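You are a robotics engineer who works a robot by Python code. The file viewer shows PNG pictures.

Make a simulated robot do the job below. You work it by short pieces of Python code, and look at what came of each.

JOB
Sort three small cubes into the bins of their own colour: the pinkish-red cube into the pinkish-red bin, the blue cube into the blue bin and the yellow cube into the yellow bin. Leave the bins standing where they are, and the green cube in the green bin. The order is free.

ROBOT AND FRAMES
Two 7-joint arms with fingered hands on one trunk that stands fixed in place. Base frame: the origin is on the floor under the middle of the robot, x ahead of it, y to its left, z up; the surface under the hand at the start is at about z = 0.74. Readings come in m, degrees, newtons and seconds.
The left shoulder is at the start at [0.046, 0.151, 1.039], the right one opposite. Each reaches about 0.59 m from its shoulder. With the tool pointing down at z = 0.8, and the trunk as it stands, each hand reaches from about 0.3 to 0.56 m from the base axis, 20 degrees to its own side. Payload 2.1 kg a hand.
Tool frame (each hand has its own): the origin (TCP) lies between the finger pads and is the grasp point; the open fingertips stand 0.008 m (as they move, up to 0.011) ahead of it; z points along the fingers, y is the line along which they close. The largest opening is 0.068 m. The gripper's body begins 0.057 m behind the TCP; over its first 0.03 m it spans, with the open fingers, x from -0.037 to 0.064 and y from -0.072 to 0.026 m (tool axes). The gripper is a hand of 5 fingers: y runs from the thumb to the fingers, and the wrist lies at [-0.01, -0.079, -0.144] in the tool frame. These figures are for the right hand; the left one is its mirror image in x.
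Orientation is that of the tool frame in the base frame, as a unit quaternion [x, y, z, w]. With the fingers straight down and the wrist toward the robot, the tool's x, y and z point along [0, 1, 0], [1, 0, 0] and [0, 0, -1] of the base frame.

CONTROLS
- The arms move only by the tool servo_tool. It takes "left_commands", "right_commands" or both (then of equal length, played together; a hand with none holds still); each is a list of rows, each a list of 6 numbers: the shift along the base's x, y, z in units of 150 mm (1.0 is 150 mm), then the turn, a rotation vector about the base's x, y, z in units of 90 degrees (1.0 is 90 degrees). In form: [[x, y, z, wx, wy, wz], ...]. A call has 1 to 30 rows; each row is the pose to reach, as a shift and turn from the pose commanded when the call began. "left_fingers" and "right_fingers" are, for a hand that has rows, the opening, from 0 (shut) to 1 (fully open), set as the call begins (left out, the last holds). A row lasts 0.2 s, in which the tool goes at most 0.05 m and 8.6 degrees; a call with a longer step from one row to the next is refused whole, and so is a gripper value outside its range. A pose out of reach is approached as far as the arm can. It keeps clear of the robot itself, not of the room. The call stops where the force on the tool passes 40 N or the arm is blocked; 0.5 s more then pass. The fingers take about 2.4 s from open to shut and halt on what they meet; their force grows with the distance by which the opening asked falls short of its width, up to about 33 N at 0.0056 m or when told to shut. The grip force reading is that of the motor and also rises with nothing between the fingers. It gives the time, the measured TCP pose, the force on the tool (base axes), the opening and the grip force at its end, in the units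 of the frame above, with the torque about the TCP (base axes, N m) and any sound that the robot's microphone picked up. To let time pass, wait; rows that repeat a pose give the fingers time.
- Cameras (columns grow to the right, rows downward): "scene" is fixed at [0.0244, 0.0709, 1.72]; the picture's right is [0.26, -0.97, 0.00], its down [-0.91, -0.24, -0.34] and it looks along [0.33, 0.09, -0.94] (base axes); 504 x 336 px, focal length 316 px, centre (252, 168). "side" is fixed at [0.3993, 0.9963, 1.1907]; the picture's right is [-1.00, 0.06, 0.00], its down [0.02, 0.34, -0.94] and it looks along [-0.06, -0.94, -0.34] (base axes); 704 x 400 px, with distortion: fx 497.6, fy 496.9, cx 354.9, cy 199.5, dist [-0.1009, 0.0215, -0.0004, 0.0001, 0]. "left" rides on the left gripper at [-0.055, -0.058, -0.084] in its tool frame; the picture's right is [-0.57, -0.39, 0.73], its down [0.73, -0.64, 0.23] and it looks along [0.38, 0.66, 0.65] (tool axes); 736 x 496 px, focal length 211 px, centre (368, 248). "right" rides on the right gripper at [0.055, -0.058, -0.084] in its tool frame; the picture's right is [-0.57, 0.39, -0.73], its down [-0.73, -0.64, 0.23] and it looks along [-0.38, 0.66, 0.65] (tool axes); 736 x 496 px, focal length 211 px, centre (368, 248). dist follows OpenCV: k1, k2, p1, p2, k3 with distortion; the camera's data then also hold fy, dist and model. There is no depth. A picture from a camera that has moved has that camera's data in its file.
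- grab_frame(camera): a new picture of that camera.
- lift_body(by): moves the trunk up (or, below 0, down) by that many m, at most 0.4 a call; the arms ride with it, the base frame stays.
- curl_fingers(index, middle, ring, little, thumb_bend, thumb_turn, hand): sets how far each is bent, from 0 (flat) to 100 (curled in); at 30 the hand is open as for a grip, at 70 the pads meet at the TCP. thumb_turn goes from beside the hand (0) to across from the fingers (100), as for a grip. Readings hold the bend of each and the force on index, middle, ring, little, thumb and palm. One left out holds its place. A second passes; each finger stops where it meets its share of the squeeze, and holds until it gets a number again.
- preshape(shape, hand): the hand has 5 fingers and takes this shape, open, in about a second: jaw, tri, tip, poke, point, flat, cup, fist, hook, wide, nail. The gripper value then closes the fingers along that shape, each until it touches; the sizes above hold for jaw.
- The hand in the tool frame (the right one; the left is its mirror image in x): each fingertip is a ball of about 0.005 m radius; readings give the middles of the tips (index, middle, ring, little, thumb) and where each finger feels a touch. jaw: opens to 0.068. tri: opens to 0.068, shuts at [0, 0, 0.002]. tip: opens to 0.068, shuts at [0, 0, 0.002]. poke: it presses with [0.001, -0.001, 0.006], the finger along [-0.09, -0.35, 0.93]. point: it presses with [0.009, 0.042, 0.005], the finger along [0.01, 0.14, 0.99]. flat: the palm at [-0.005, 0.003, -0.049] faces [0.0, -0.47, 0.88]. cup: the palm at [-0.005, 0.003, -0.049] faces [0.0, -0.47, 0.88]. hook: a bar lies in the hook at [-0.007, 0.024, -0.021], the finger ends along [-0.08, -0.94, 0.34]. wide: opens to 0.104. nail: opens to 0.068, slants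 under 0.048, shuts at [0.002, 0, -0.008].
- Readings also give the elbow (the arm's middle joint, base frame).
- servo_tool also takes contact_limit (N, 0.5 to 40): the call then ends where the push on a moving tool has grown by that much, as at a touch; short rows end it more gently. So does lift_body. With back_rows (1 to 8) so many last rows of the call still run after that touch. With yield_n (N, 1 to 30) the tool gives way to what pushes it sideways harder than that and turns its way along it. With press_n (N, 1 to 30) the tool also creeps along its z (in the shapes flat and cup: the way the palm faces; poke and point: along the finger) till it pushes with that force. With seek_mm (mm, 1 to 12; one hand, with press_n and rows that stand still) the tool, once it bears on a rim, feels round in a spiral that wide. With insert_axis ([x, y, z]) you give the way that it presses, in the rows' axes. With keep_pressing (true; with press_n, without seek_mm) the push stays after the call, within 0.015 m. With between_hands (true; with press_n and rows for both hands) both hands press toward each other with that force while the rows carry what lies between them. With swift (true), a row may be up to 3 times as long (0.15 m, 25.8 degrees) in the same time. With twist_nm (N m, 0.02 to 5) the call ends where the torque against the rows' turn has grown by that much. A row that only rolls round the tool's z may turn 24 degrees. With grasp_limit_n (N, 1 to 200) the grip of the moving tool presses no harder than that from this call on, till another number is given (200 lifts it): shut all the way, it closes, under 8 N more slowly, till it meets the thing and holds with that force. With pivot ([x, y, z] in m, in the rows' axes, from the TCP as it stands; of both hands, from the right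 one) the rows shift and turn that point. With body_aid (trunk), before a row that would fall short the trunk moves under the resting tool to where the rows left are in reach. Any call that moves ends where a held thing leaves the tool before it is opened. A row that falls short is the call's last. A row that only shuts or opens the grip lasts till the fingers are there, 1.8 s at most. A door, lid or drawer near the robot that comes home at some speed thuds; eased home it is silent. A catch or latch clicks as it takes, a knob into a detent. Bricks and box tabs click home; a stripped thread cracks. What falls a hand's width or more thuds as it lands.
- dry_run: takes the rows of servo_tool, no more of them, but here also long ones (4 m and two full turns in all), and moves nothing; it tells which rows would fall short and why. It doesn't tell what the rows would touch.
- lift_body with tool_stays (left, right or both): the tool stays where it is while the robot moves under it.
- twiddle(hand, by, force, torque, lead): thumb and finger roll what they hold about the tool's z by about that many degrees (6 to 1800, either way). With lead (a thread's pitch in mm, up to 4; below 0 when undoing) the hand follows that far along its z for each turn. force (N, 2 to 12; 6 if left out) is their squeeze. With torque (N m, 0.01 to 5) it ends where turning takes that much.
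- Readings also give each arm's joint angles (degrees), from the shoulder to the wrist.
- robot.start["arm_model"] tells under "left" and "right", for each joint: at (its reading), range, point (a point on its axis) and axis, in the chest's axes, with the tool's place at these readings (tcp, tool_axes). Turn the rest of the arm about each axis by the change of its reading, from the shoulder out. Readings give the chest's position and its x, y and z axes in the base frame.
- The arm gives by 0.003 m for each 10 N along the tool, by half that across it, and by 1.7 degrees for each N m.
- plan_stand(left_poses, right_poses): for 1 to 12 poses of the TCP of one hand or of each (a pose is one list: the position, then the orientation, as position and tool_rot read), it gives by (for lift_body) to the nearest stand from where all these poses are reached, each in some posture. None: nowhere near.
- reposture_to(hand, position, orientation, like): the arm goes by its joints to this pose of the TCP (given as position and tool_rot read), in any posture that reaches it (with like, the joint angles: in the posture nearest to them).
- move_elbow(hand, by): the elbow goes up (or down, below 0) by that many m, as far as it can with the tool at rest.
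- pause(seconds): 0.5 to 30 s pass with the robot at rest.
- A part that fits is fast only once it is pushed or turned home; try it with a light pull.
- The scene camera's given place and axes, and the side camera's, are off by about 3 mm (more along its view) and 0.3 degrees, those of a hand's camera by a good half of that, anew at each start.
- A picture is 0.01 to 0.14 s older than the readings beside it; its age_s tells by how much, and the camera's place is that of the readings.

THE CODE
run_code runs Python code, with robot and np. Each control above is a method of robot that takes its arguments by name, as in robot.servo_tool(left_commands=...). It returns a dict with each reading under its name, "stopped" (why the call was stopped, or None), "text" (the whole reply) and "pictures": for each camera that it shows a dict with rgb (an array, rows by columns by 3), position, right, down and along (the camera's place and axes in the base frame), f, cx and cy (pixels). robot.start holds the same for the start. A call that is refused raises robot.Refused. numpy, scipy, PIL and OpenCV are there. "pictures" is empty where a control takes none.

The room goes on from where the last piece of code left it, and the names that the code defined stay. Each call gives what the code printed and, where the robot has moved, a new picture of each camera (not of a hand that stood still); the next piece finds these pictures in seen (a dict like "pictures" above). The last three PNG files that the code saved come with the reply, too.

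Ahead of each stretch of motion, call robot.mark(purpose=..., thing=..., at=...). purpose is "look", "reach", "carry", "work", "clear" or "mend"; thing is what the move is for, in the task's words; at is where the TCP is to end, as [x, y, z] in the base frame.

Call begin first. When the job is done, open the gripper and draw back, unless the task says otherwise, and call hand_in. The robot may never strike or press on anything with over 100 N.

Request:
begin()

```text
The code runs in /workdir/runs/start0.
clock: 0.0
left_position: [0.2039, 0.3126, 1.0662]
left_tool_rot: [0.707, 0.707, -0.001, 0.0]
left_wrist_force: [0.0, 0.2, 0.4]
left_moment: [-0.04, 0.0, 0.02]
left_gripper_width: 0.0677
left_gripper_force: 0.2
left_shape: jaw
left_bend: [30.0, 30.0, 30.0, 30.0, 30.0, 97.0]
left_finger forces: [0.1, 0.0, 0.1, 0.1, 0.0, 0.1]
left_fingertips: [[-0.0036, 0.0375, 0.0014], [0.0068, 0.0383, 0.0027], [0.0174, 0.0389, -0.001], [0.0282, 0.0365, -0.0126], [0.0, -0.0393, 0.0007]]
left_joint angles: [-27.1, 80.4, 99.6, 121.1, 102.6, -115.7, 24.0]
left_elbow: [0.0352, 0.3724, 1.0308]
right_position: [0.4143, 0.0317, 1.059]
right_tool_rot: [0.707, 0.707, -0.001, -0.001]
right_wrist_force: [0.1, 0.0, 0.2]
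right_moment: [0.0, 0.0, -0.01]
right_gripper_width: 0.0679
right_gripper_force: 0.0
right_shape: jaw
right_bend: [30.0, 30.0, 30.0, 30.0, 30.0, 97.0]
right_finger forces: [0.0, 0.1, 0.0, 0.1, 0.0, 0.0]
right_fingertips: [[0.004, 0.0383, 0.0022], [-0.0064, 0.0393, 0.0026], [-0.0179, 0.0389, 0.0004], [-0.0284, 0.0368, -0.0112], [-0.0002, -0.0393, 0.0009]]
right_joint angles: [121.4, 6.9, -81.6, 72.2, -103.9, 92.6, -115.9]
right_elbow: [0.2459, -0.1522, 1.1355]
trunk travel left (down, up): [-0.28, 0.623]
chest position: [0.0302, 0.0021, 1.0418]
chest axes: [[0.9926, 0.0001, -0.1218], [-0.0004, 1.0, -0.0021], [0.1218, 0.0021, 0.9926]]
at 0 s; pictures: scene, right, left, side
```

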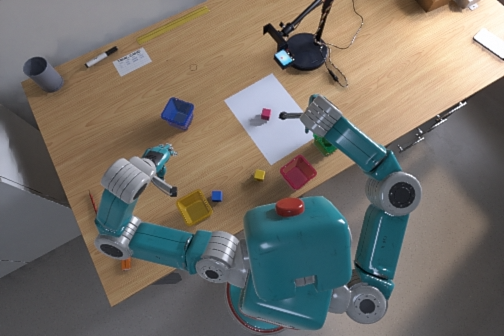

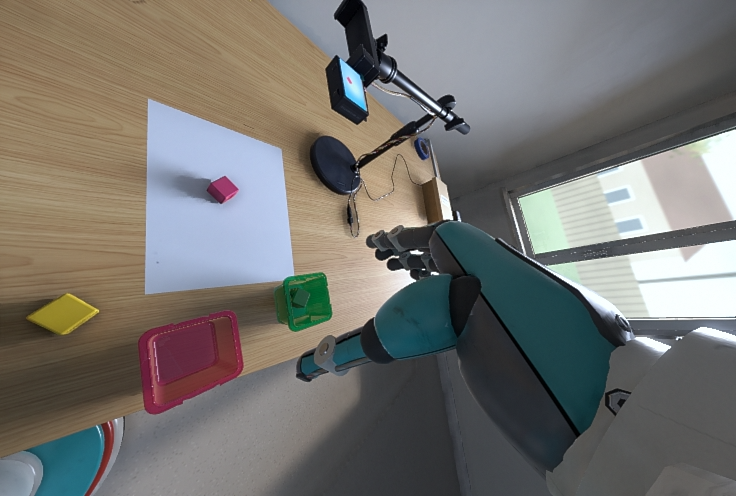

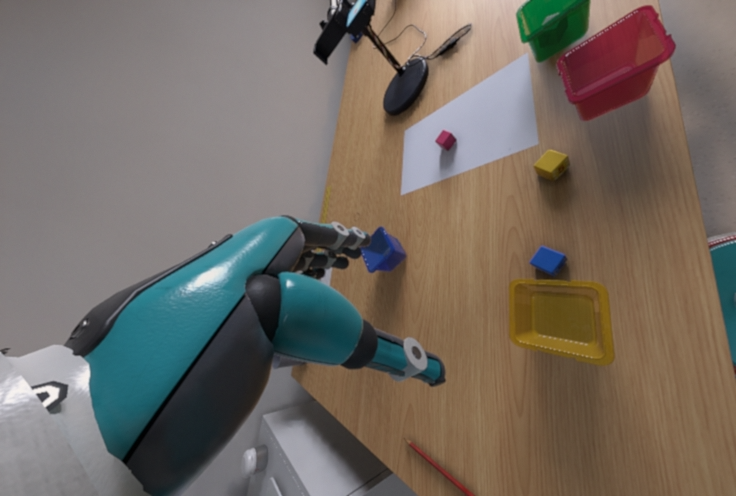

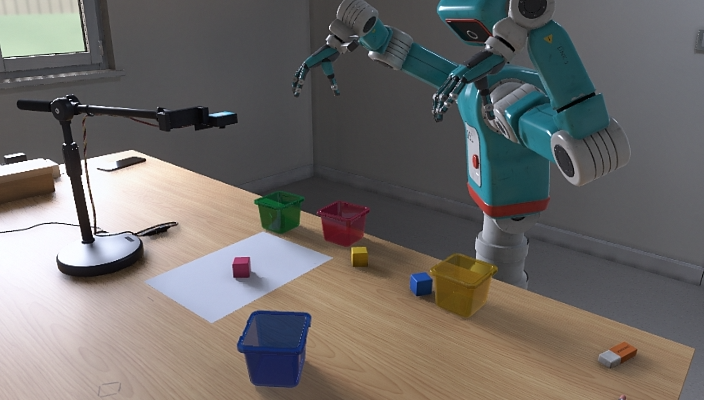

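```python
from PIL import Image
import cv2
S=robot.start
print(S.keys())
P=S['pictures']
for k,v in P.items():
    print(k,{a:(b if a!='rgb' else b.shape) for a,b in v.items()})
    Image.fromarray(v['rgb']).save(f's0_{k}.png')
print(S['arm_model'])
def crop(p,box,s,name):
    im=Image.fromarray(p['rgb']).crop(box)
    im=im.resize((im.width*s,im.height*s),Image.BICUBIC); im.save(name); return im
crop(P['scene'],(150,70,350,240),6,'a.png')
crop(P['side'],(220,180,510,400),5,'b.png')
```

```text
dict_keys(['stopped', 'text', 'clock', 'left_position', 'left_tool_rot', 'left_wrist_force', 'left_moment', 'left_gripper_width', 'left_gripper_force', 'left_shape', 'left_bend', 'left_finger forces', 'left_fingertips', 'left_joint angles', 'left_elbow', 'right_position', 'right_tool_rot', 'right_wrist_force', 'right_moment', 'right_gripper_width', 'right_gripper_force', 'right_shape', 'right_bend', 'right_finger forces', 'right_fingertips', 'right_joint angles', 'right_elbow', 'trunk travel left (down, up)', 'chest position', 'chest axes', 'pictures', 'arm_model'])
scene {'position': array([0.0244, 0.0709, 1.72  ]), 'right': array([ 0.255 , -0.9669,  0.    ]), 'down': array([-0.9104, -0.2401, -0.3369]), 'along': array([ 0.3257,  0.0859, -0.9416]), 'f': 315.5, 'cx': 252.0, 'cy': 168.0, 'age_s': 0.071, 'rgb': (336, 504, 3)}
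right {'position': array([0.3549, 0.0848, 1.1434]), 'right': array([ 0.3882, -0.5648,  0.7282]), 'down': array([-0.6396, -0.7341, -0.2282]), 'along': array([ 0.6635, -0.3772, -0.6462]), 'f': 210.9, 'cx': 368.0, 'cy': 248.0, 'age_s': 0.073, 'rgb': (496, 736, 3)}
left {'position': array([0.1427, 0.2593, 1.1512]), 'right': array([-0.3866, -0.5669, -0.7275]), 'down': array([-0.641 ,  0.7322, -0.2299]), 'along': array([ 0.663 ,  0.3774, -0.6465]), 'f': 210.9, 'cx': 368.0, 'cy': 248.0, 'age_s': 0.077, 'rgb': (496, 736, 3)}
side {'position': array([0.3993, 0.9963, 1.1907]), 'right': array([-0.9982,  0.0597,  0.    ]), 'down': array([ 0.0205,  0.3424, -0.9393]), 'along': array([-0.0561, -0.9377, -0.343 ]), 'f': 497.6, 'cx': 354.9, 'cy': 199.5, 'fy': 496.9, 'dist': array([-1.009e-01,  2.150e-02, -4.000e-04,  1.000e-04,  0.000e+00]), 'model': 'radial', 'age_s': 0.096, 'rgb': (400, 704, 3)}
{'left': {'at': [-27.09, 80.36, 99.59, 121.11, 102.61, -115.73, 24.02], 'range': [[-66.0, 170.0], [-23.0, 147.0], [-147.0, 147.0], [2.0, 144.0], [-164.0, 164.0], [-115.0, 115.0], [-172.0, 172.0]], 'point': [[0.0161, 0.0895, 0.0001], [0.016, 0.1487, 0.0002], [0.0111, 0.2133, -0.0094], [0.0068, 0.3682, -0.0081], [0.0276, 0.3679, 0.0581], [0.0671, 0.3172, 0.1792], [0.1054, 0.3174, 0.1397]], 'axis': [[0.0003, -1.0, -0.002], [0.892, 0.0012, -0.4521], [0.076, -0.9862, 0.1474], [0.9537, 0.0287, -0.2992], [-0.2883, 0.3698, -0.8833], [-0.2914, -0.9125, -0.2869], [-0.6966, -0.0031, 0.7175]], 'slides': [False, False, False, False, False, False, False], 'tcp': [0.1636, 0.3079, 0.0463], 'tool_axes': [[-0.0007, 1.0, 0.0037], [0.9922, 0.0003, 0.1245], [0.1245, 0.0037, -0.9922]]}, 'right': {'at': [121.42, 6.89, -81.58, 72.23, -103.89, 92.56, -115.9], 'range': [[-66.0, 170.0], [-23.0, 147.0], [-147.0, 147.0], [2.0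, 144.0], [-164.0, 164.0], [-115.0, 115.0], [-172.0, 172.0]], 'point': [[0.0161, -0.0938, -0.0003], [0.0161, -0.153, -0.0004], [0.0715, -0.1609, 0.0337], [0.2013, -0.1545, 0.1181], [0.2397, -0.1071, 0.151], [0.2782, 0.016, 0.1975], [0.3165, 0.0162, 0.158]], 'axis': [[0.0003, -1.0, -0.002], [0.5245, 0.0019, -0.8514], [0.8453, -0.1208, 0.5205], [-0.5338, -0.1472, 0.8327], [0.2808, 0.898, 0.3388], [-0.6462, 0.4379, -0.6251], [0.6964, 0.0032, -0.7177]], 'slides': [False, False, False, False, False, False, False], 'tcp': [0.3746, 0.0265, 0.0646], 'tool_axes': [[-0.0015, 1.0, 0.0031], [0.9922, 0.0011, 0.1243], [0.1243, 0.0033, -0.9922]]}}
at 0 s; pictures: s0_side.png, a.png, b.png
```

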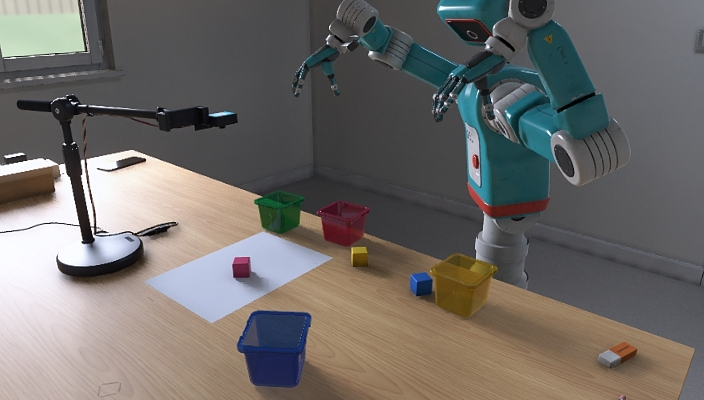

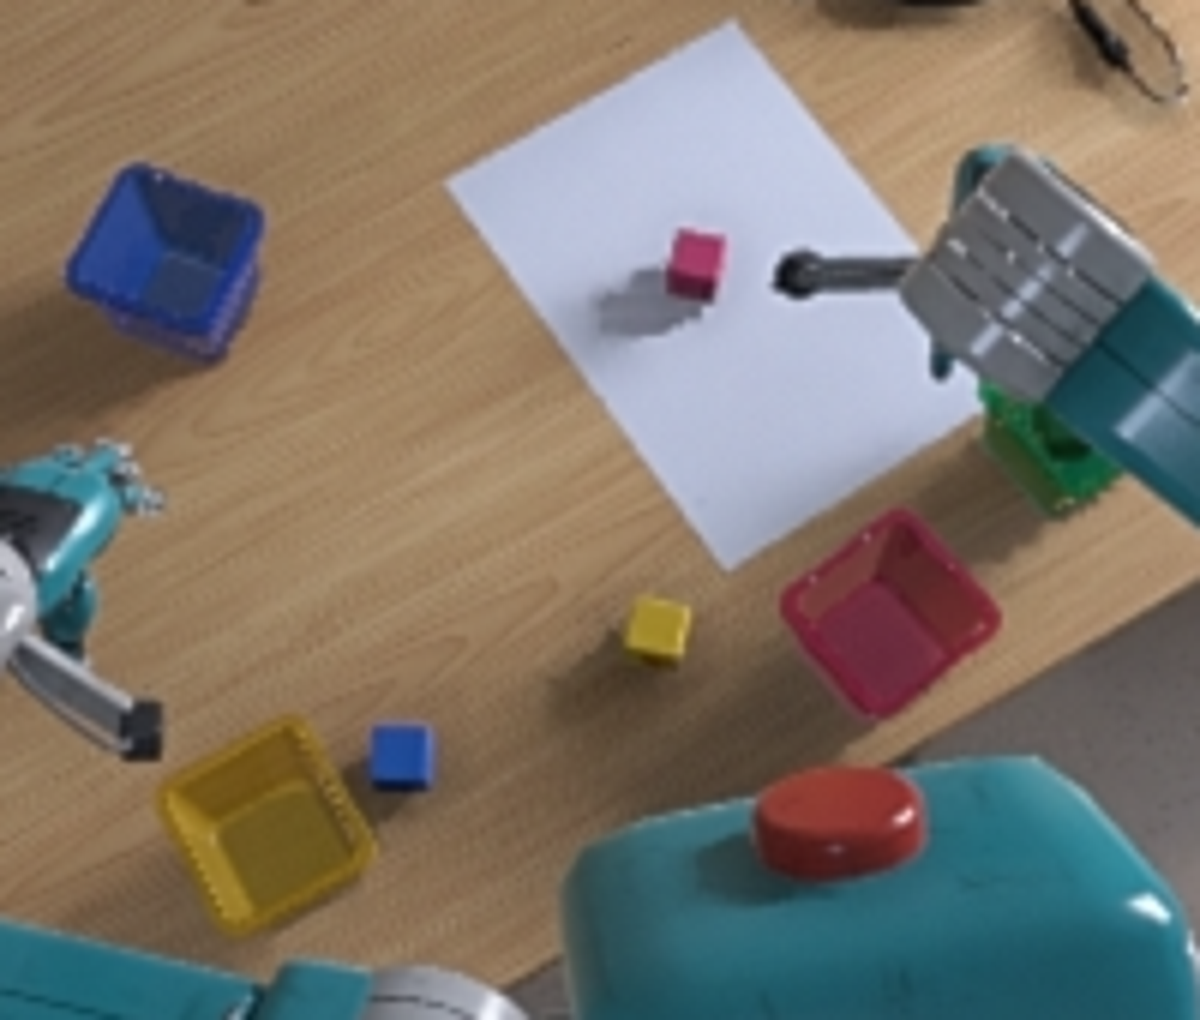

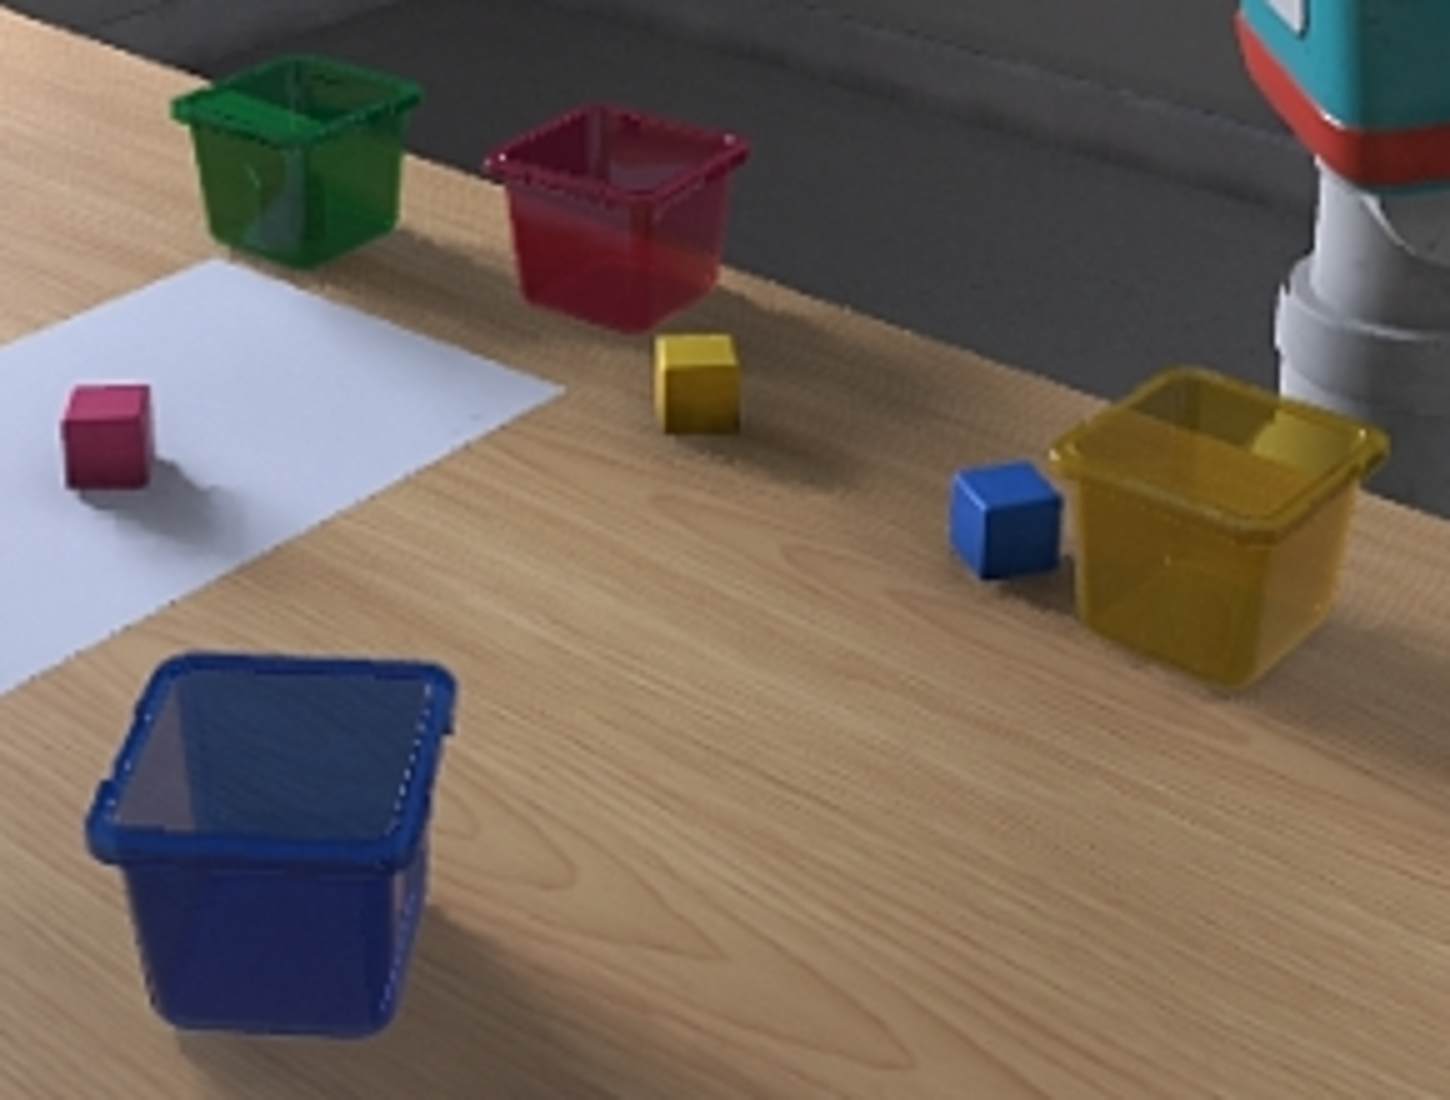

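```python
crop(P['left'],(420,0,690,200),5,'a.png')
crop(P['left'],(340,210,640,380),5,'b.png')
crop(P['right'],(10,160,350,430),4,'c.png')
```

```text
at 0 s; pictures: a.png, b.png, c.png
```

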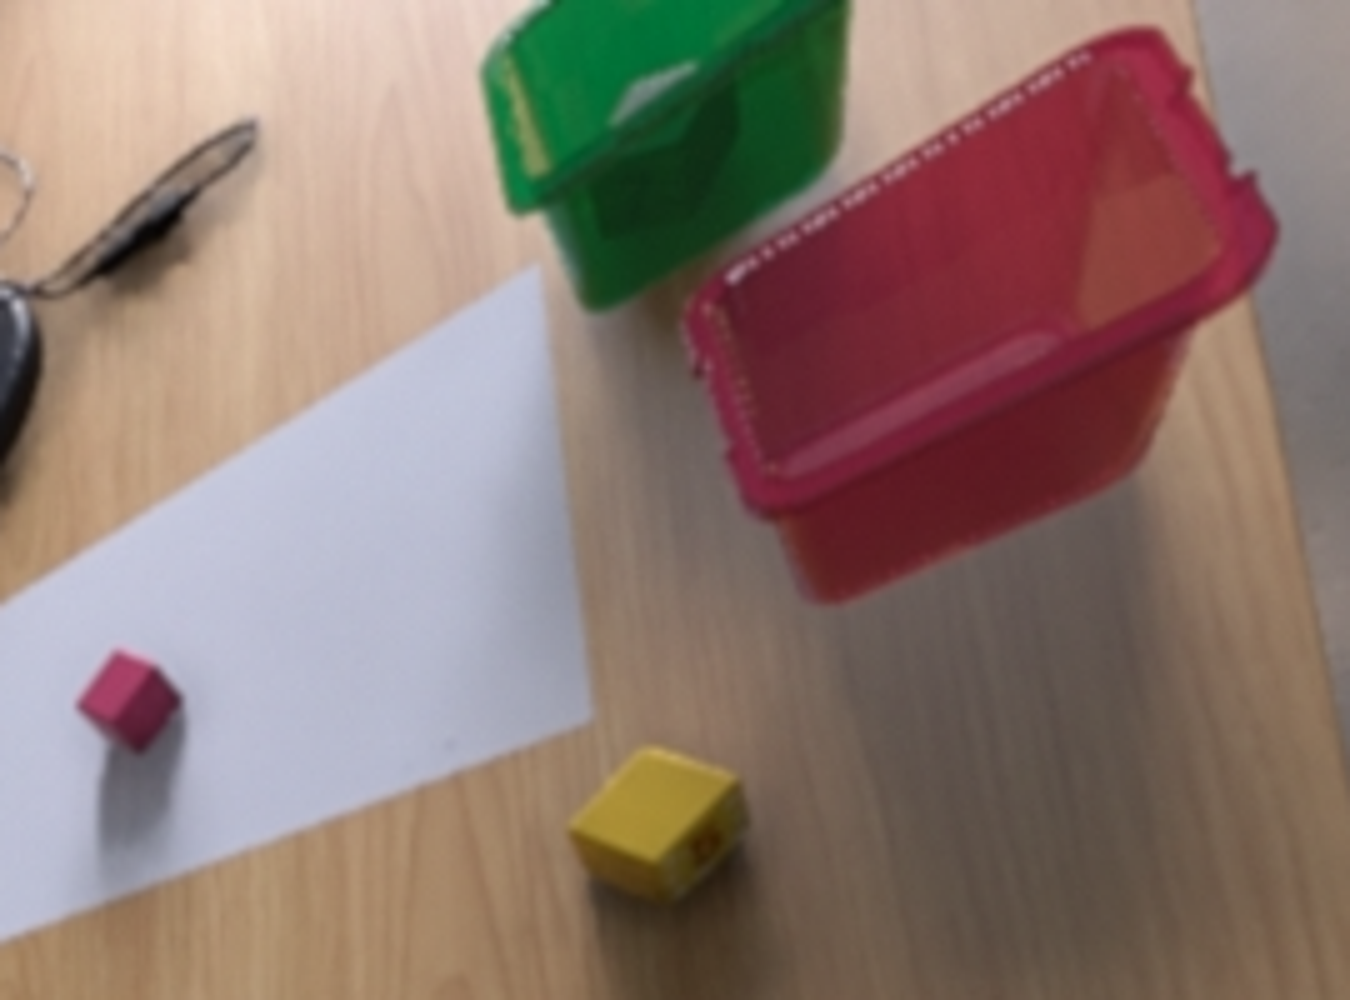

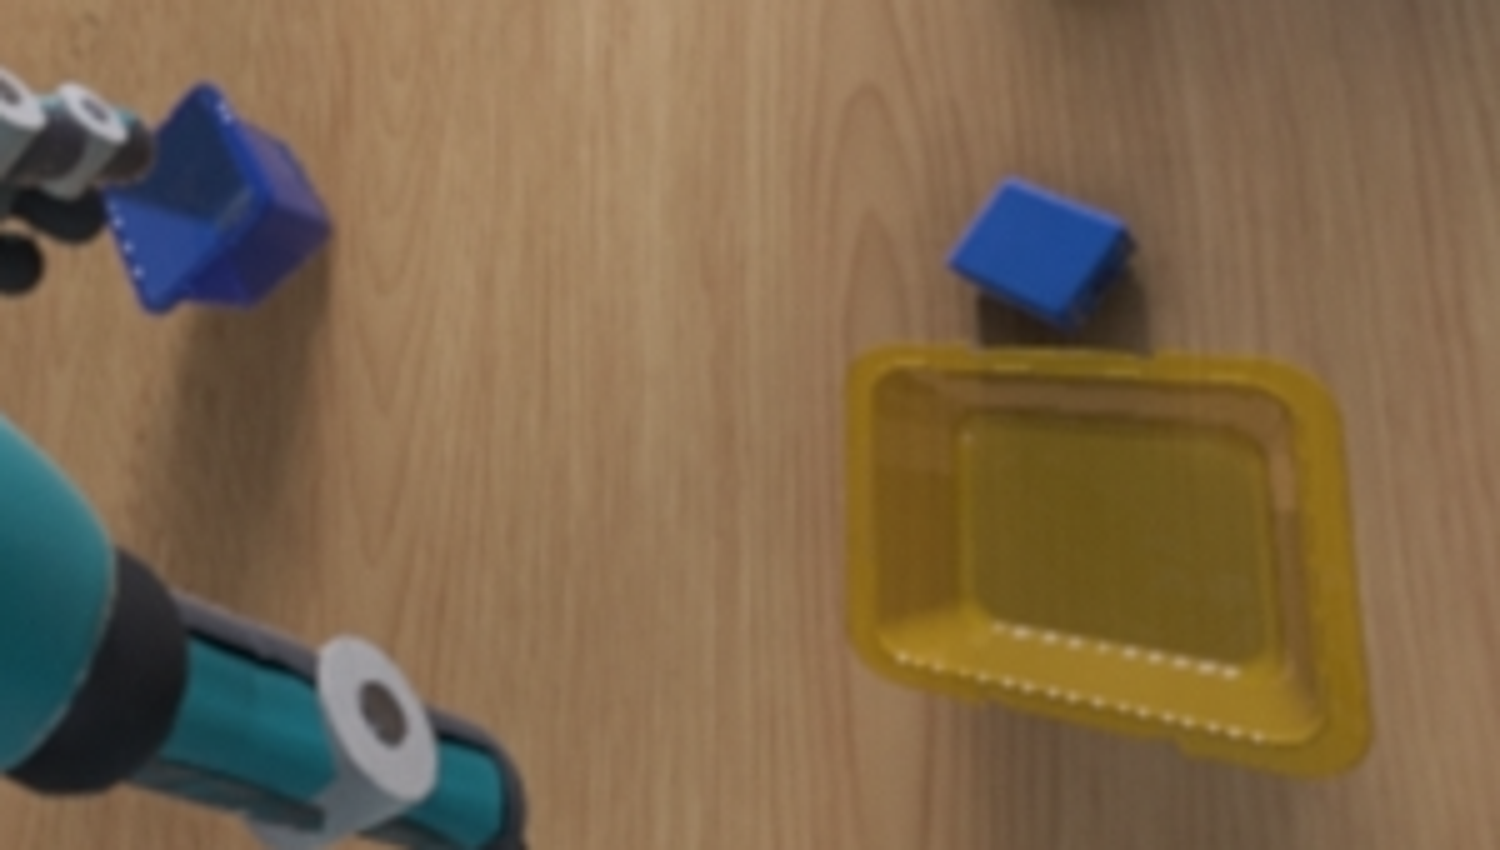

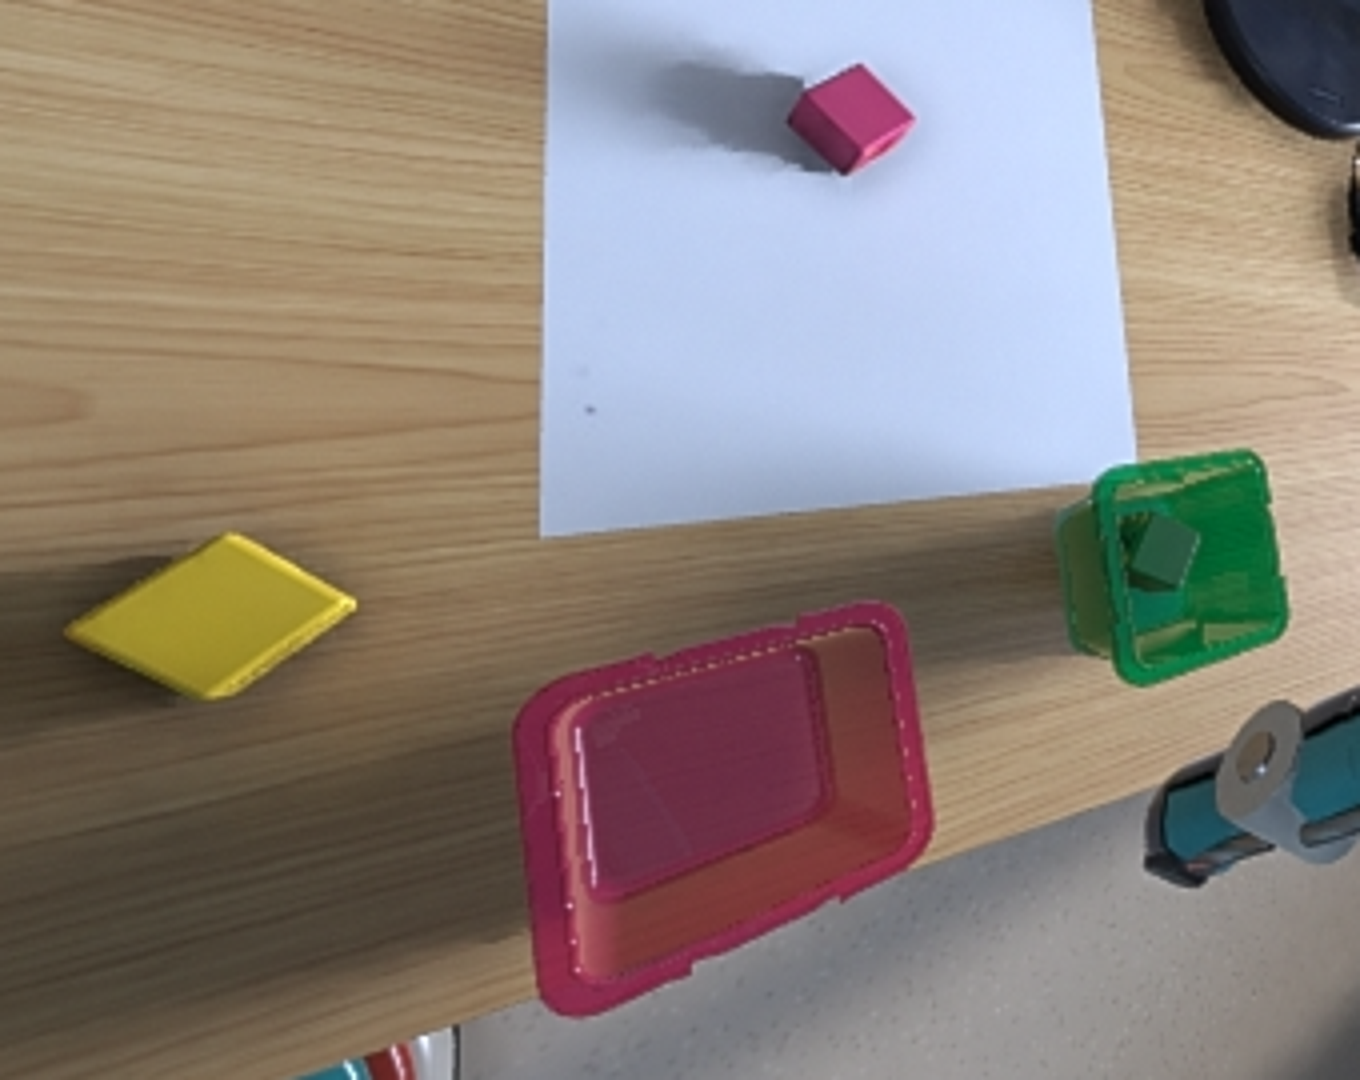

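```python
from scipy.spatial.transform import Rotation as Rot
from scipy.optimize import least_squares
np.set_printoptions(precision=4,suppress=True,linewidth=160)
def ray(p,uv):
    fy=p.get('fy',p['f'])
    x=(uv[0]-p['cx'])/p['f']; y=(uv[1]-p['cy'])/fy
    if 'dist' in p:
        x,y=cv2.undistortPoints(np.array([[[x,y]]],float),np.eye(3),np.array(p['dist']))[0,0]
    d=x*p['right']+y*p['down']+p['along']
    return p['position'],d/np.linalg.norm(d)
def proj(p,X):
    X=np.atleast_2d(X)-p['position']
    z=X@p['along']; x=X@p['right']/z; y=X@p['down']/z
    if 'dist' in p:
        k1,k2,p1,p2,k3=p['dist']; r=x*x+y*y; g=1+k1*r+k2*r*r+k3*r**3
        x,y=x*g+2*p1*x*y+p2*(r+2*x*x), y*g+p1*(r+2*y*y)+2*p2*x*y
    return np.c_[x*p['f']+p['cx'], y*p.get('fy',p['f'])+p['cy']]
def onz(p,uv,z):
    o,d=ray(p,uv); return o+d*(z-o[2])/d[2]
def tri(obs):
    A=np.zeros((3,3));b=np.zeros(3);R=[]
    for p,uv in obs:
        o,d=ray(p,uv);M=np.eye(3)-np.outer(d,d);A+=M;b+=M@o;R.append((M,o))
    X=np.linalg.solve(A,b)
    return X,np.array([np.linalg.norm(M@(X-o)) for M,o in R])
sc=lambda X,Y:(P['scene'],(150+X/6,70+Y/6))
sd=lambda X,Y:(P['side'],(220+X/5,180+Y/5))
la=lambda X,Y:(P['left'],(420+X/5,Y/5))
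lb=lambda X,Y:(P['left'],(340+X/5,210+Y/5))
rc=lambda X,Y:(P['right'],(10+X/4,160+Y/4))
print('paper near-left',tri([sc(727,572),sd(567,388),la(593,719),rc(540,537)]))
print('paper far-left',tri([sc(444,182),(P['side'],(211.5,321.5)),(P['left'],(401,194.5)),(P['right'],(148,98.5))]))
print('paper far-right',tri([sc(733,18),(P['side'],(145,282)),(P['left'],(404.5,131)),(P['right'],(281,149))]))
print('pink top',tri([sc(698,255),sd(108,403),la(120,687),rc(860,106)]))
print('yel top',tri([sc(659,627),sd(697,352),la(655,805),rc(212,612)]))
print('blue top',tri([sc(400,756),sd(1005,485),lb(1037,247)]))
print('pink bin rim',tri([sc(890,612),sd(618,150)]))
print('yel bin rim',tri([sc(266,825),sd(1220,447)]))
print('blue bin rim',tri([sc(167,248),sd(278,745)]))
```

```text
paper near-left (array([0.3874, 0.1   , 0.7407]), array([0.0016, 0.0017, 0.0029, 0.0018]))
paper far-left (array([0.5855, 0.3207, 0.7429]), array([0.0014, 0.001 , 0.0022, 0.0012]))
paper far-right (array([0.7405, 0.1814, 0.7419]), array([0.0019, 0.0036, 0.004 , 0.0011]))
pink top (array([0.5599, 0.1602, 0.7691]), array([0.0015, 0.0009, 0.0031, 0.0013]))
yel top (array([0.3365, 0.1276, 0.7687]), array([0.002 , 0.0023, 0.0038, 0.0029]))
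blue top (array([0.236 , 0.2397, 0.7666]), array([0.0011, 0.0026, 0.0031]))
pink bin rim (array([0.364 , 0.0138, 0.8079]), array([0.0005, 0.0005]))
yel bin rim (array([0.1779, 0.2871, 0.8053]), array([0., 0.]))
blue bin rim (array([0.4699, 0.44  , 0.8073]), array([0.0008, 0.0008]))
at 0 s; pictures: none, as the robot has not moved
```

```python
def rect(p,c,h,z,res=0.0004,grid=0.02):
    n=int(round(2*h/res))
    xs=c[0]+h-(np.arange(n)+.5)*res; ys=c[1]+h-(np.arange(n)+.5)*res
    X,Y=np.meshgrid(xs,ys,indexing='ij')
    uv=proj(p,np.c_[X.ravel(),Y.ravel(),np.full(X.size,z)])-0.5
    im=cv2.remap(p['rgb'],uv[:,0].reshape(n,n).astype('f4'),uv[:,1].reshape(n,n).astype('f4'),cv2.INTER_CUBIC)
    return np.ascontiguousarray(im)
cub={'pink':(0.56,0.16),'yel':(0.336,0.128),'blue':(0.236,0.24)}
rows=[]
for k,c in cub.items():
    r=[]
    for cam in ['scene','side','left','right']:
        im=rect(P[cam],c,0.035,0.767,0.0002)
        cv2.drawMarker(im,(175,175),(255,255,255),cv2.MARKER_CROSS,14,1)
        r.append(im)
    rows.append(np.hstack(r))
Image.fromarray(np.vstack(rows)).save('a.png')
bins={'pink':(0.364,0.014),'yel':(0.178,0.287),'blue':(0.47,0.44)}
rows=[]
for k,c in bins.items():
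    r=[]
    for cam in ['scene','side','left','right']:
        im=rect(P[cam],c,0.07,0.807,0.0004)
        cv2.drawMarker(im,(175,175),(255,255,255),cv2.MARKER_CROSS,14,1)
        r.append(im)
    rows.append(np.hstack(r))
Image.fromarray(np.vstack(rows)).save('b.png')
```

```text
at 0 s; pictures: a.png, b.png
```

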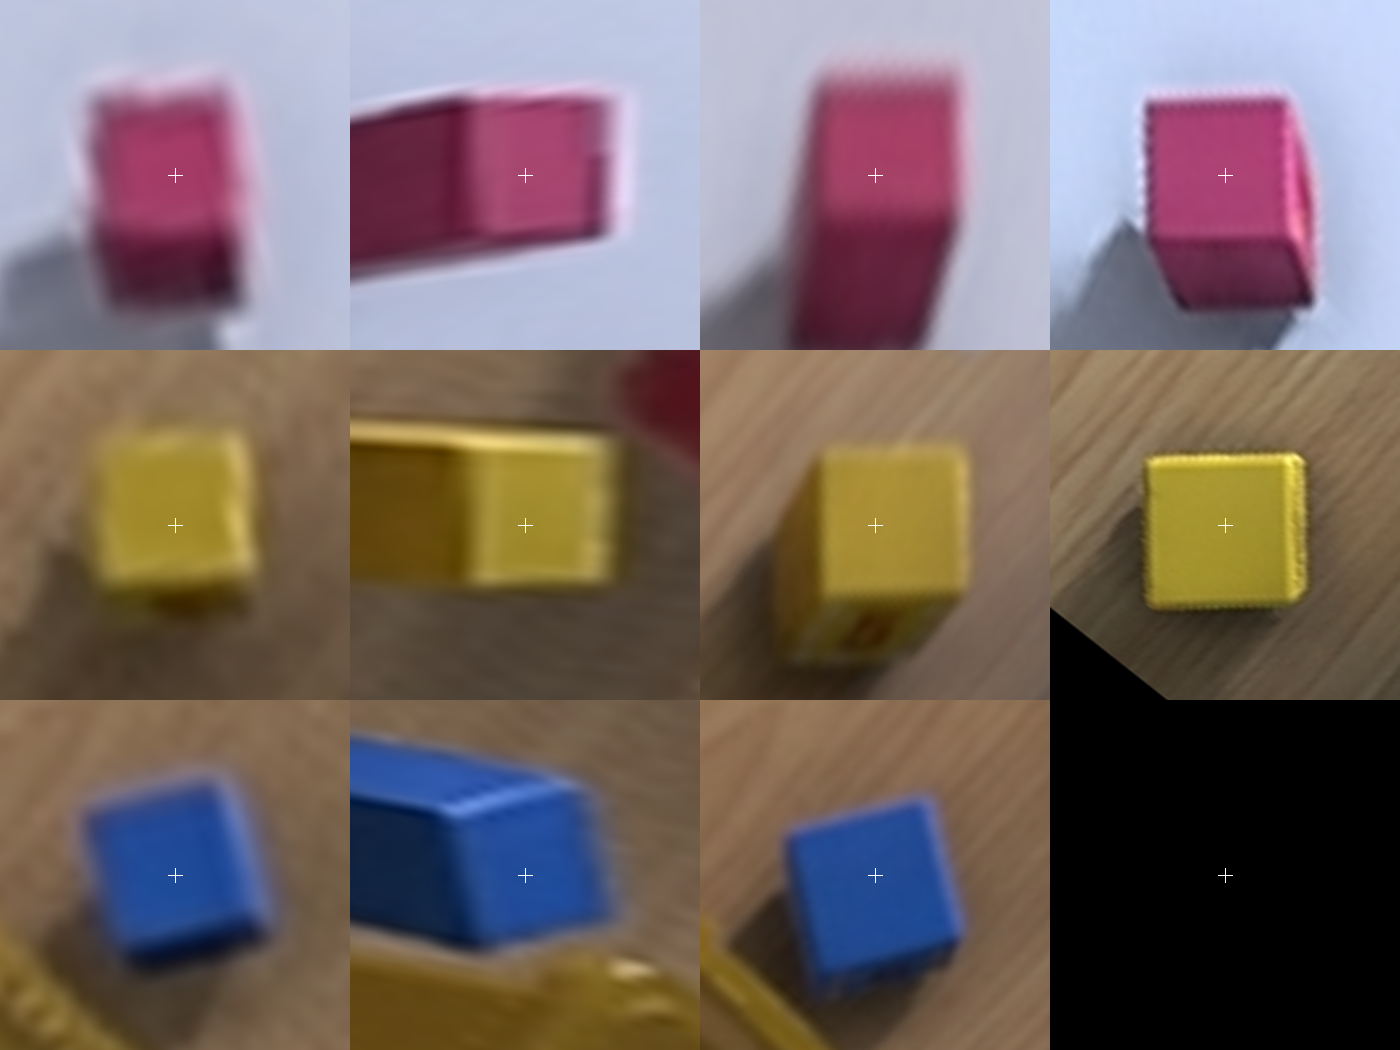

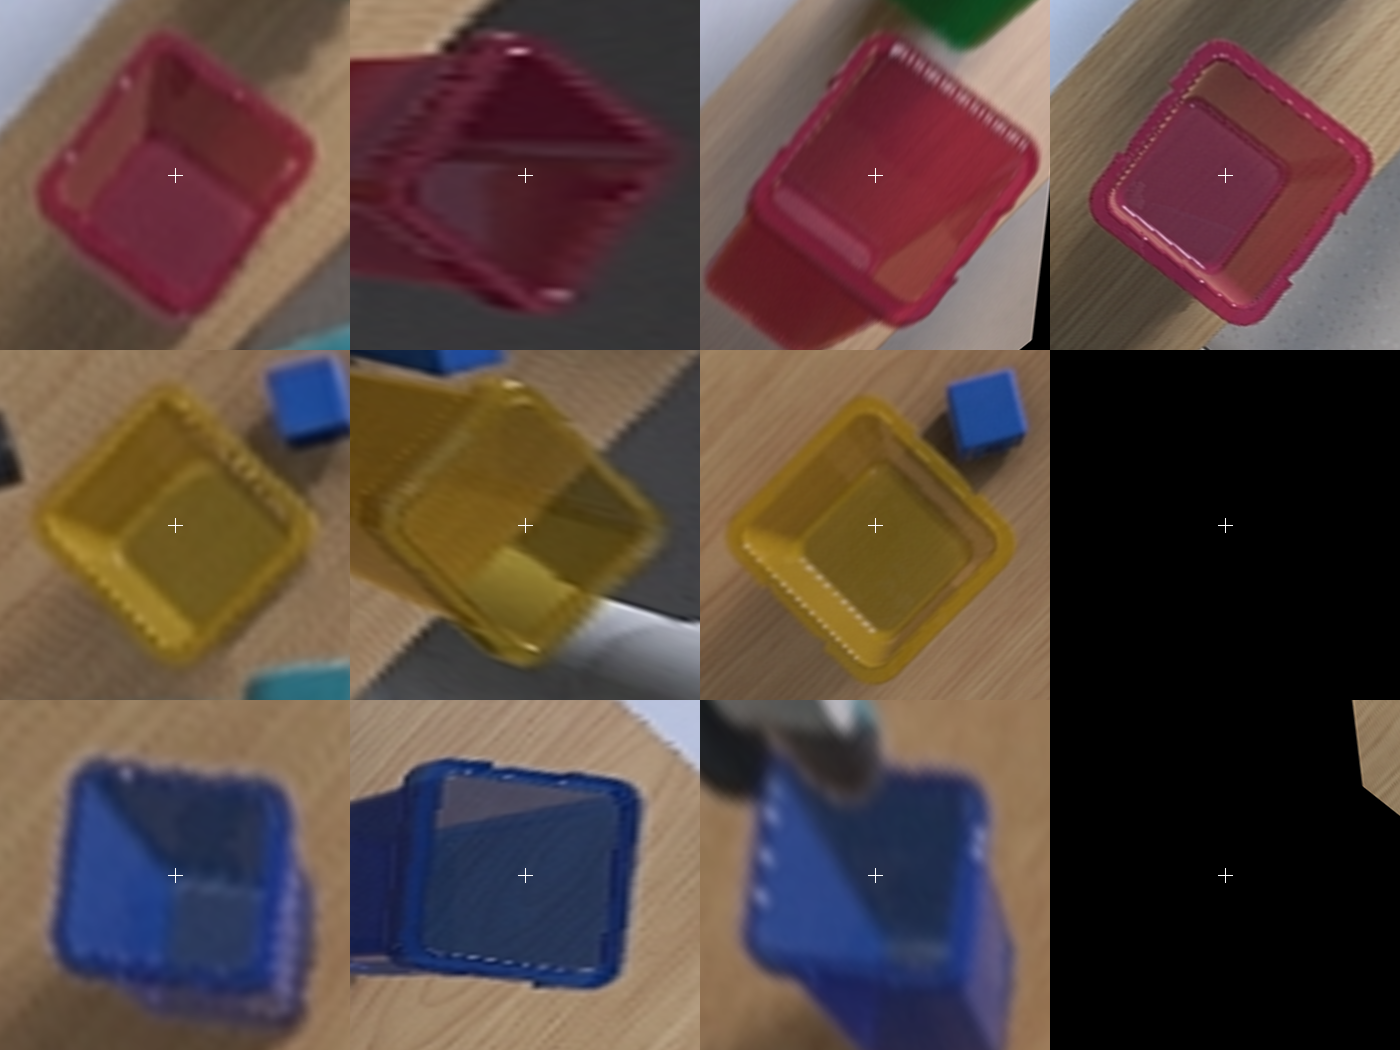

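```python
def Rq(q): return Rot.from_quat(q).as_matrix()
def plane_view(p,T,R,x0,res=0.0003,yr=(-0.15,0.08),zr=(-0.22,0.03)):
    ys=np.arange(yr[0],yr[1],res); zs=np.arange(zr[0],zr[1],res)
    Z,Y=np.meshgrid(zs,ys,indexing='ij')
    pts=np.c_[np.full(Y.size,x0),Y.ravel(),Z.ravel()]@R.T+T
    uv=proj(p,pts)-.5
    bad=((pts-p['position'])@p['along'])<0.003
    uv[bad]=-100
    im=cv2.remap(p['rgb'],uv[:,0].reshape(Y.shape).astype('f4'),uv[:,1].reshape(Y.shape).astype('f4'),cv2.INTER_CUBIC)
    im=np.ascontiguousarray((255*(im/255.)**0.6).astype('u1'))
    for y in np.arange(-0.14,0.08,0.02):
        u=int((y-yr[0])/res); cv2.line(im,(u,0),(u,im.shape[0]),(255,255,0),1); cv2.putText(im,'%d'%round(y*1000),(u+2,12),0,0.4,(255,255,255))
    for z in np.arange(-0.2,0.03,0.02):
        v=int((z-zr[0])/res); cv2.line(im,(0,v),(im.shape[1],v),(255,255,0),1); cv2.putText(im,'%d'%round(z*1000),(2,v-2),0,0.4,(255,255,255))
    return im
TR=np.array(S['right_position']);RR=Rq(S['right_tool_rot'])
TL=np.array(S['left_position']);RL=Rq(S['left_tool_rot'])
Image.fromarray(np.hstack([plane_view(P['side'],TR,RR,0.002),plane_view(P['right'],TR,RR,0.002)])).save('a.png')
crop(P['side'],(270,0,640,200),4,'b.png')
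print('stand head',tri([(P['scene'],(284,58)),(P['side'],(223,114)),(P['right'],(351,83))]))
print('stand base',tri([(P['scene'],(305,51)),(P['side'],(100,250)),(P['right'],(337,164))]))
def Rtool(yaw=0,pitch=0,roll=0):
    # yaw about base z; pitch>0: fingers point away (along +y of the tool); roll about the closing axis
    R0=np.array([[0,1,0],[1,0,0],[0,0,-1.]]).T
    return Rot.from_euler('z',yaw,degrees=True).as_matrix()@Rot.from_euler('y',-pitch,degrees=True).as_matrix()@Rot.from_euler('x',roll,degrees=True).as_matrix()@R0
def pose(p,R): return list(map(float,p))+list(map(float,Rot.from_matrix(R).as_quat()))
tests={'bluecube':((0.236,0.24,0.757),14),'bluebin':((0.47,0.44,0.78),-7),'bluebin38':((0.47,0.44,0.78),38),'pinkcube':((0.56,0.161,0.756),0),'pinkbin':((0.364,0.013,0.78),-38),'pinkbin7':((0.364,0.013,0.78),7),'pinkbin52':((0.364,0.013,0.78),52),'yelcube':((0.336,0.128,0.757),0),'yelbin':((0.177,0.287,0.78),46),'pinkcube90':((0.56,0.161,0.756),90)}
for k,(p,y) in tests.items():
    for h in ['left','right']:
        r=robot.plan_stand(**{h+'_poses':[pose(p,Rtool(y))]})
        print(k,h,r['text'])
```

```text
stand head (array([0.5771, 0.1313, 1.0386]), array([0.0013, 0.0015, 0.0018]))
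stand base (array([0.8583, 0.0847, 0.7578]), array([0.0017, 0.0027, 0.0016]))
bluecube left by: 0.0
bluecube right by: None
bluebin left by: None
bluebin right by: None
bluebin38 left by: None
bluebin38 right by: None
pinkcube left by: None
pinkcube right by: None
pinkbin left by: 0.0
pinkbin right by: -0.1
pinkbin7 left by: 0.0
pinkbin7 right by: 0.0
pinkbin52 left by: -0.1
pinkbin52 right by: 0.0
yelcube left by: 0.0
yelcube right by: -0.1
yelbin left by: 0.1
yelbin right by: None
pinkcube90 left by: None
pinkcube90 right by: None
at 0 s; pictures: scene, side, a.png, b.png
```

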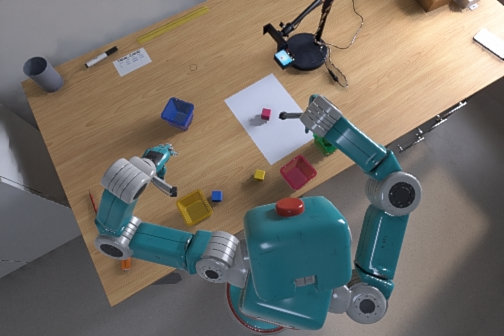

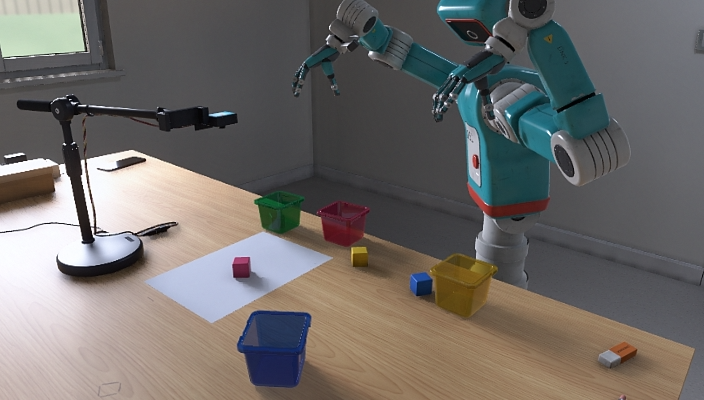

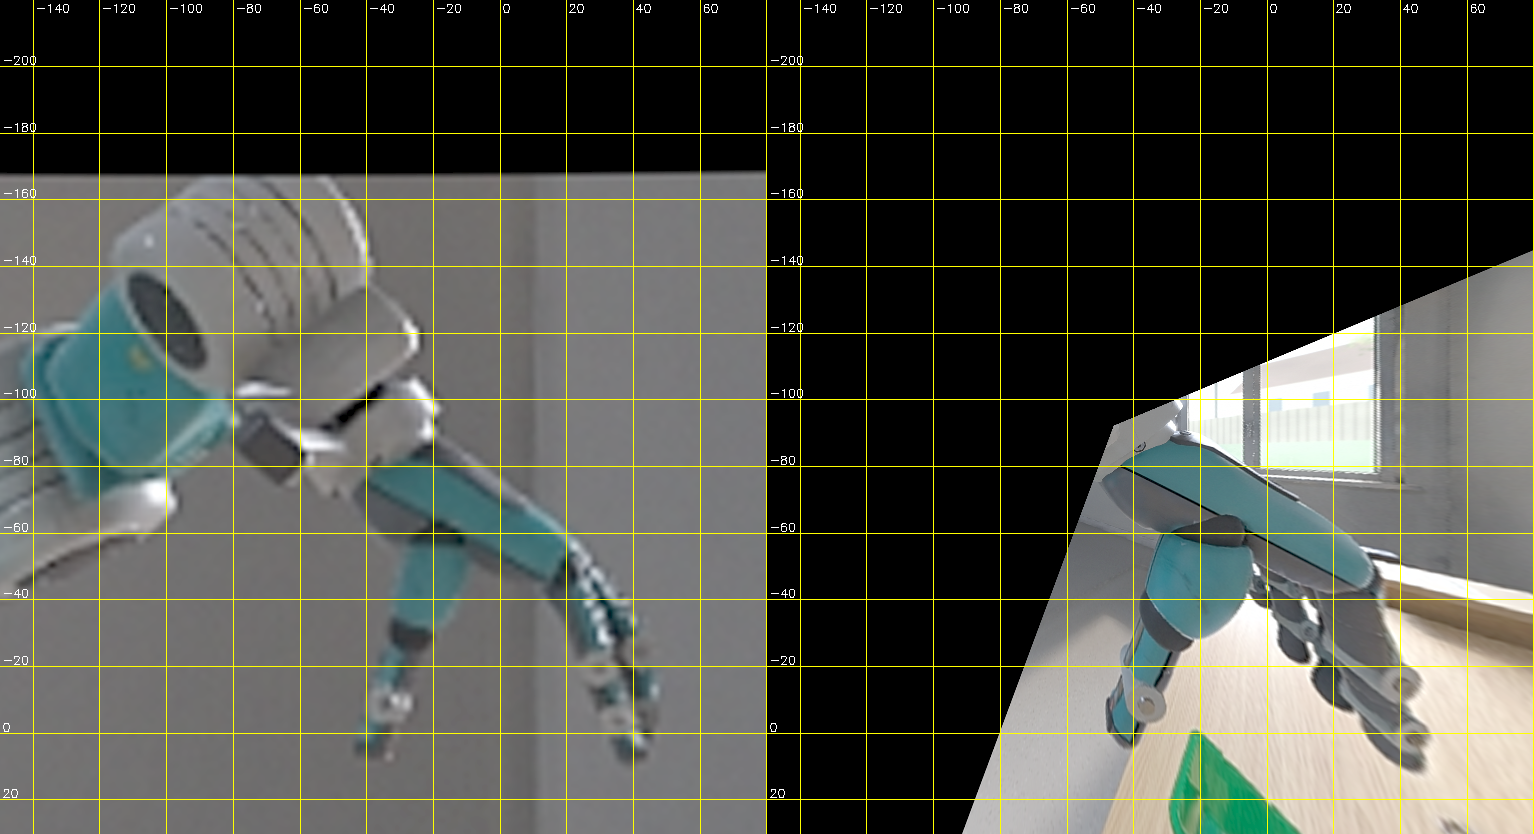

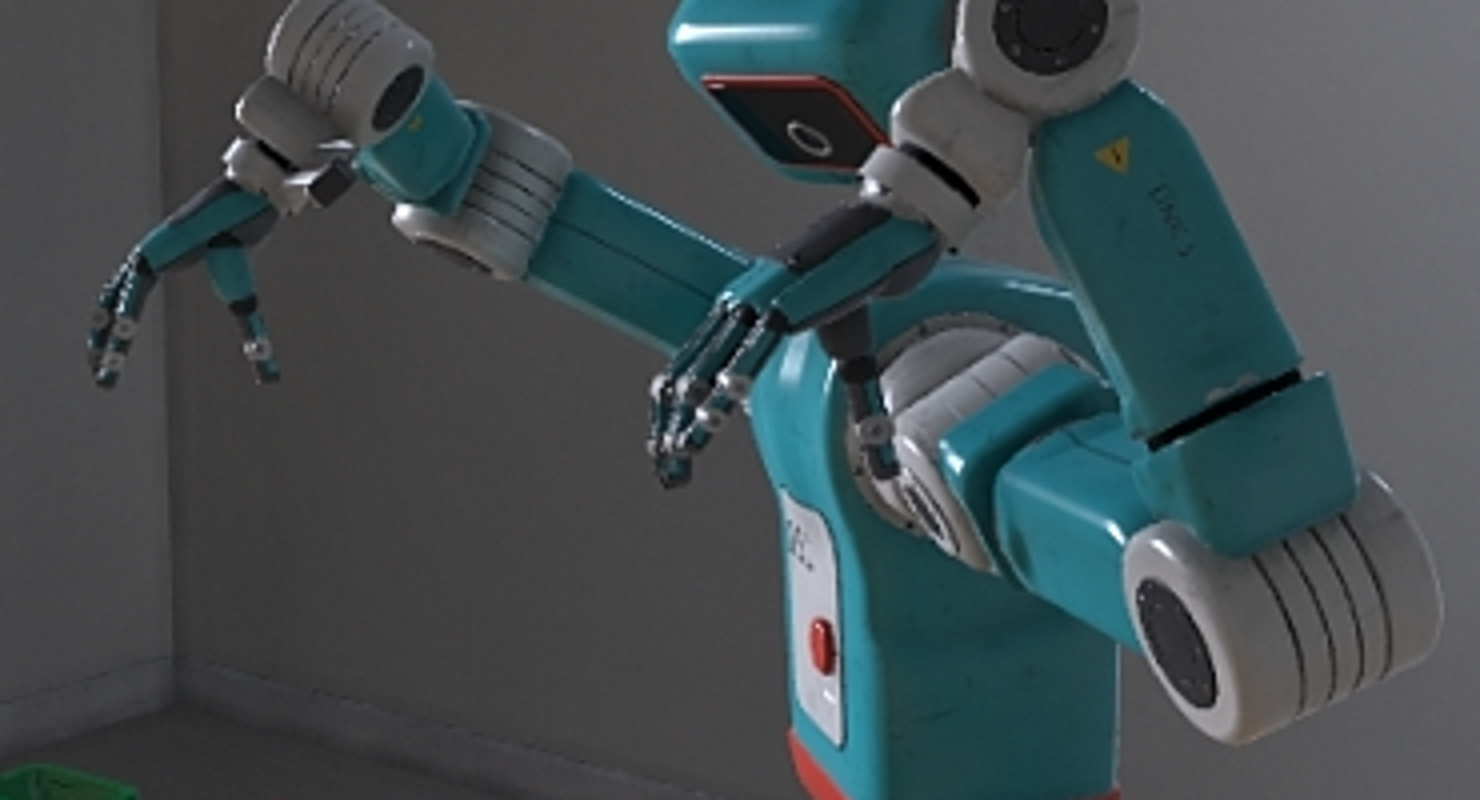

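```python
AM=S['arm_model']
def fk(h,q,st,full=False):
    m=AM[h]; R=np.eye(3); t=np.zeros(3); pts=[]
    for i in range(7):
        a=np.array(m['axis'][i]);a/=np.linalg.norm(a);p=np.array(m['point'][i])
        pts.append(R@p+t)
        Ri=Rot.from_rotvec(a*np.radians(q[i]-m['at'][i])).as_matrix()
        t=R@(p-Ri@p)+t; R=R@Ri
    C=np.array(st['chest axes']).T; c=np.array(st['chest position'])
    T=C@(R@np.array(m['tcp'])+t)+c; RT=C@R@np.array(m['tool_axes']).T
    if full: return T,RT,np.array(pts)@C.T+c
    return T,RT
print(fk('left',S['left_joint angles'],S,True))
for k,p,ys in [('bluebin',(0.47,0.44,0.775),[-7,14,34]),('pinkcube',(0.56,0.161,0.756),[0]),('yelbin',(0.177,0.287,0.775),[46,0,-44]),('pinkbin',(0.364,0.013,0.775),[-38])]:
    for y in ys:
        out=[]
        for pt in [-10,0,10,20,25,30,35,40,50]:
            r=robot.plan_stand(left_poses=[pose(p,Rtool(y,pt))]); out.append((pt,r['by']))
        print(k,y,out)
```

```text
(array([0.1982, 0.3101, 1.0673]), array([[-0.0001,  1.    ,  0.0033],
       [ 1.    ,  0.0001,  0.0022],
       [ 0.0022,  0.0033, -1.    ]]), array([[0.0462, 0.0916, 1.0398],
       [0.046 , 0.1508, 1.0397],
       [0.04  , 0.2154, 1.0307],
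       [0.0359, 0.3703, 1.0323],
       [0.0646, 0.3701, 1.0955],
       [0.1186, 0.3196, 1.2109],
       [0.1518, 0.3197, 1.1671]]))
bluebin -7 [(-10, None), (0, None), (10, None), (20, None), (25, None), (30, None), (35, -0.2), (40, -0.2), (50, -0.2)]
bluebin 14 [(-10, None), (0, None), (10, None), (20, -0.2), (25, -0.2), (30, -0.2), (35, -0.2), (40, -0.2), (50, -0.2)]
bluebin 34 [(-10, None), (0, None), (10, -0.2), (20, -0.2), (25, -0.2), (30, -0.2), (35, -0.2), (40, -0.2), (50, -0.2)]
pinkcube 0 [(-10, None), (0, None), (10, -0.2), (20, -0.2), (25, -0.2), (30, -0.2), (35, -0.2), (40, -0.2), (50, -0.2)]
yelbin 46 [(-10, 0.1), (0, 0.1), (10, 0.1), (20, 0.1), (25, 0.1), (30, 0.0), (35, 0.0), (40, 0.0), (50, 0.0)]
yelbin 0 [(-10, 0.0), (0, 0.0), (10, 0.0), (20, 0.0), (25, 0.0), (30, 0.0), (35, 0.0), (40, 0.0), (50, 0.0)]
yelbin -44 [(-10, 0.0), (0, 0.0), (10, 0.0), (20, 0.0), (25, 0.0), (30, 0.0), (35, 0.0), (40, 0.0), (50, -0.1)]
pinkbin -38 [(-10, 0.0), (0, 0.0), (10, 0.0), (20, 0.0), (25, 0.0), (30, 0.0), (35, 0.0), (40, 0.0), (50, 0.0)]
at 0 s; pictures: scene, side
```

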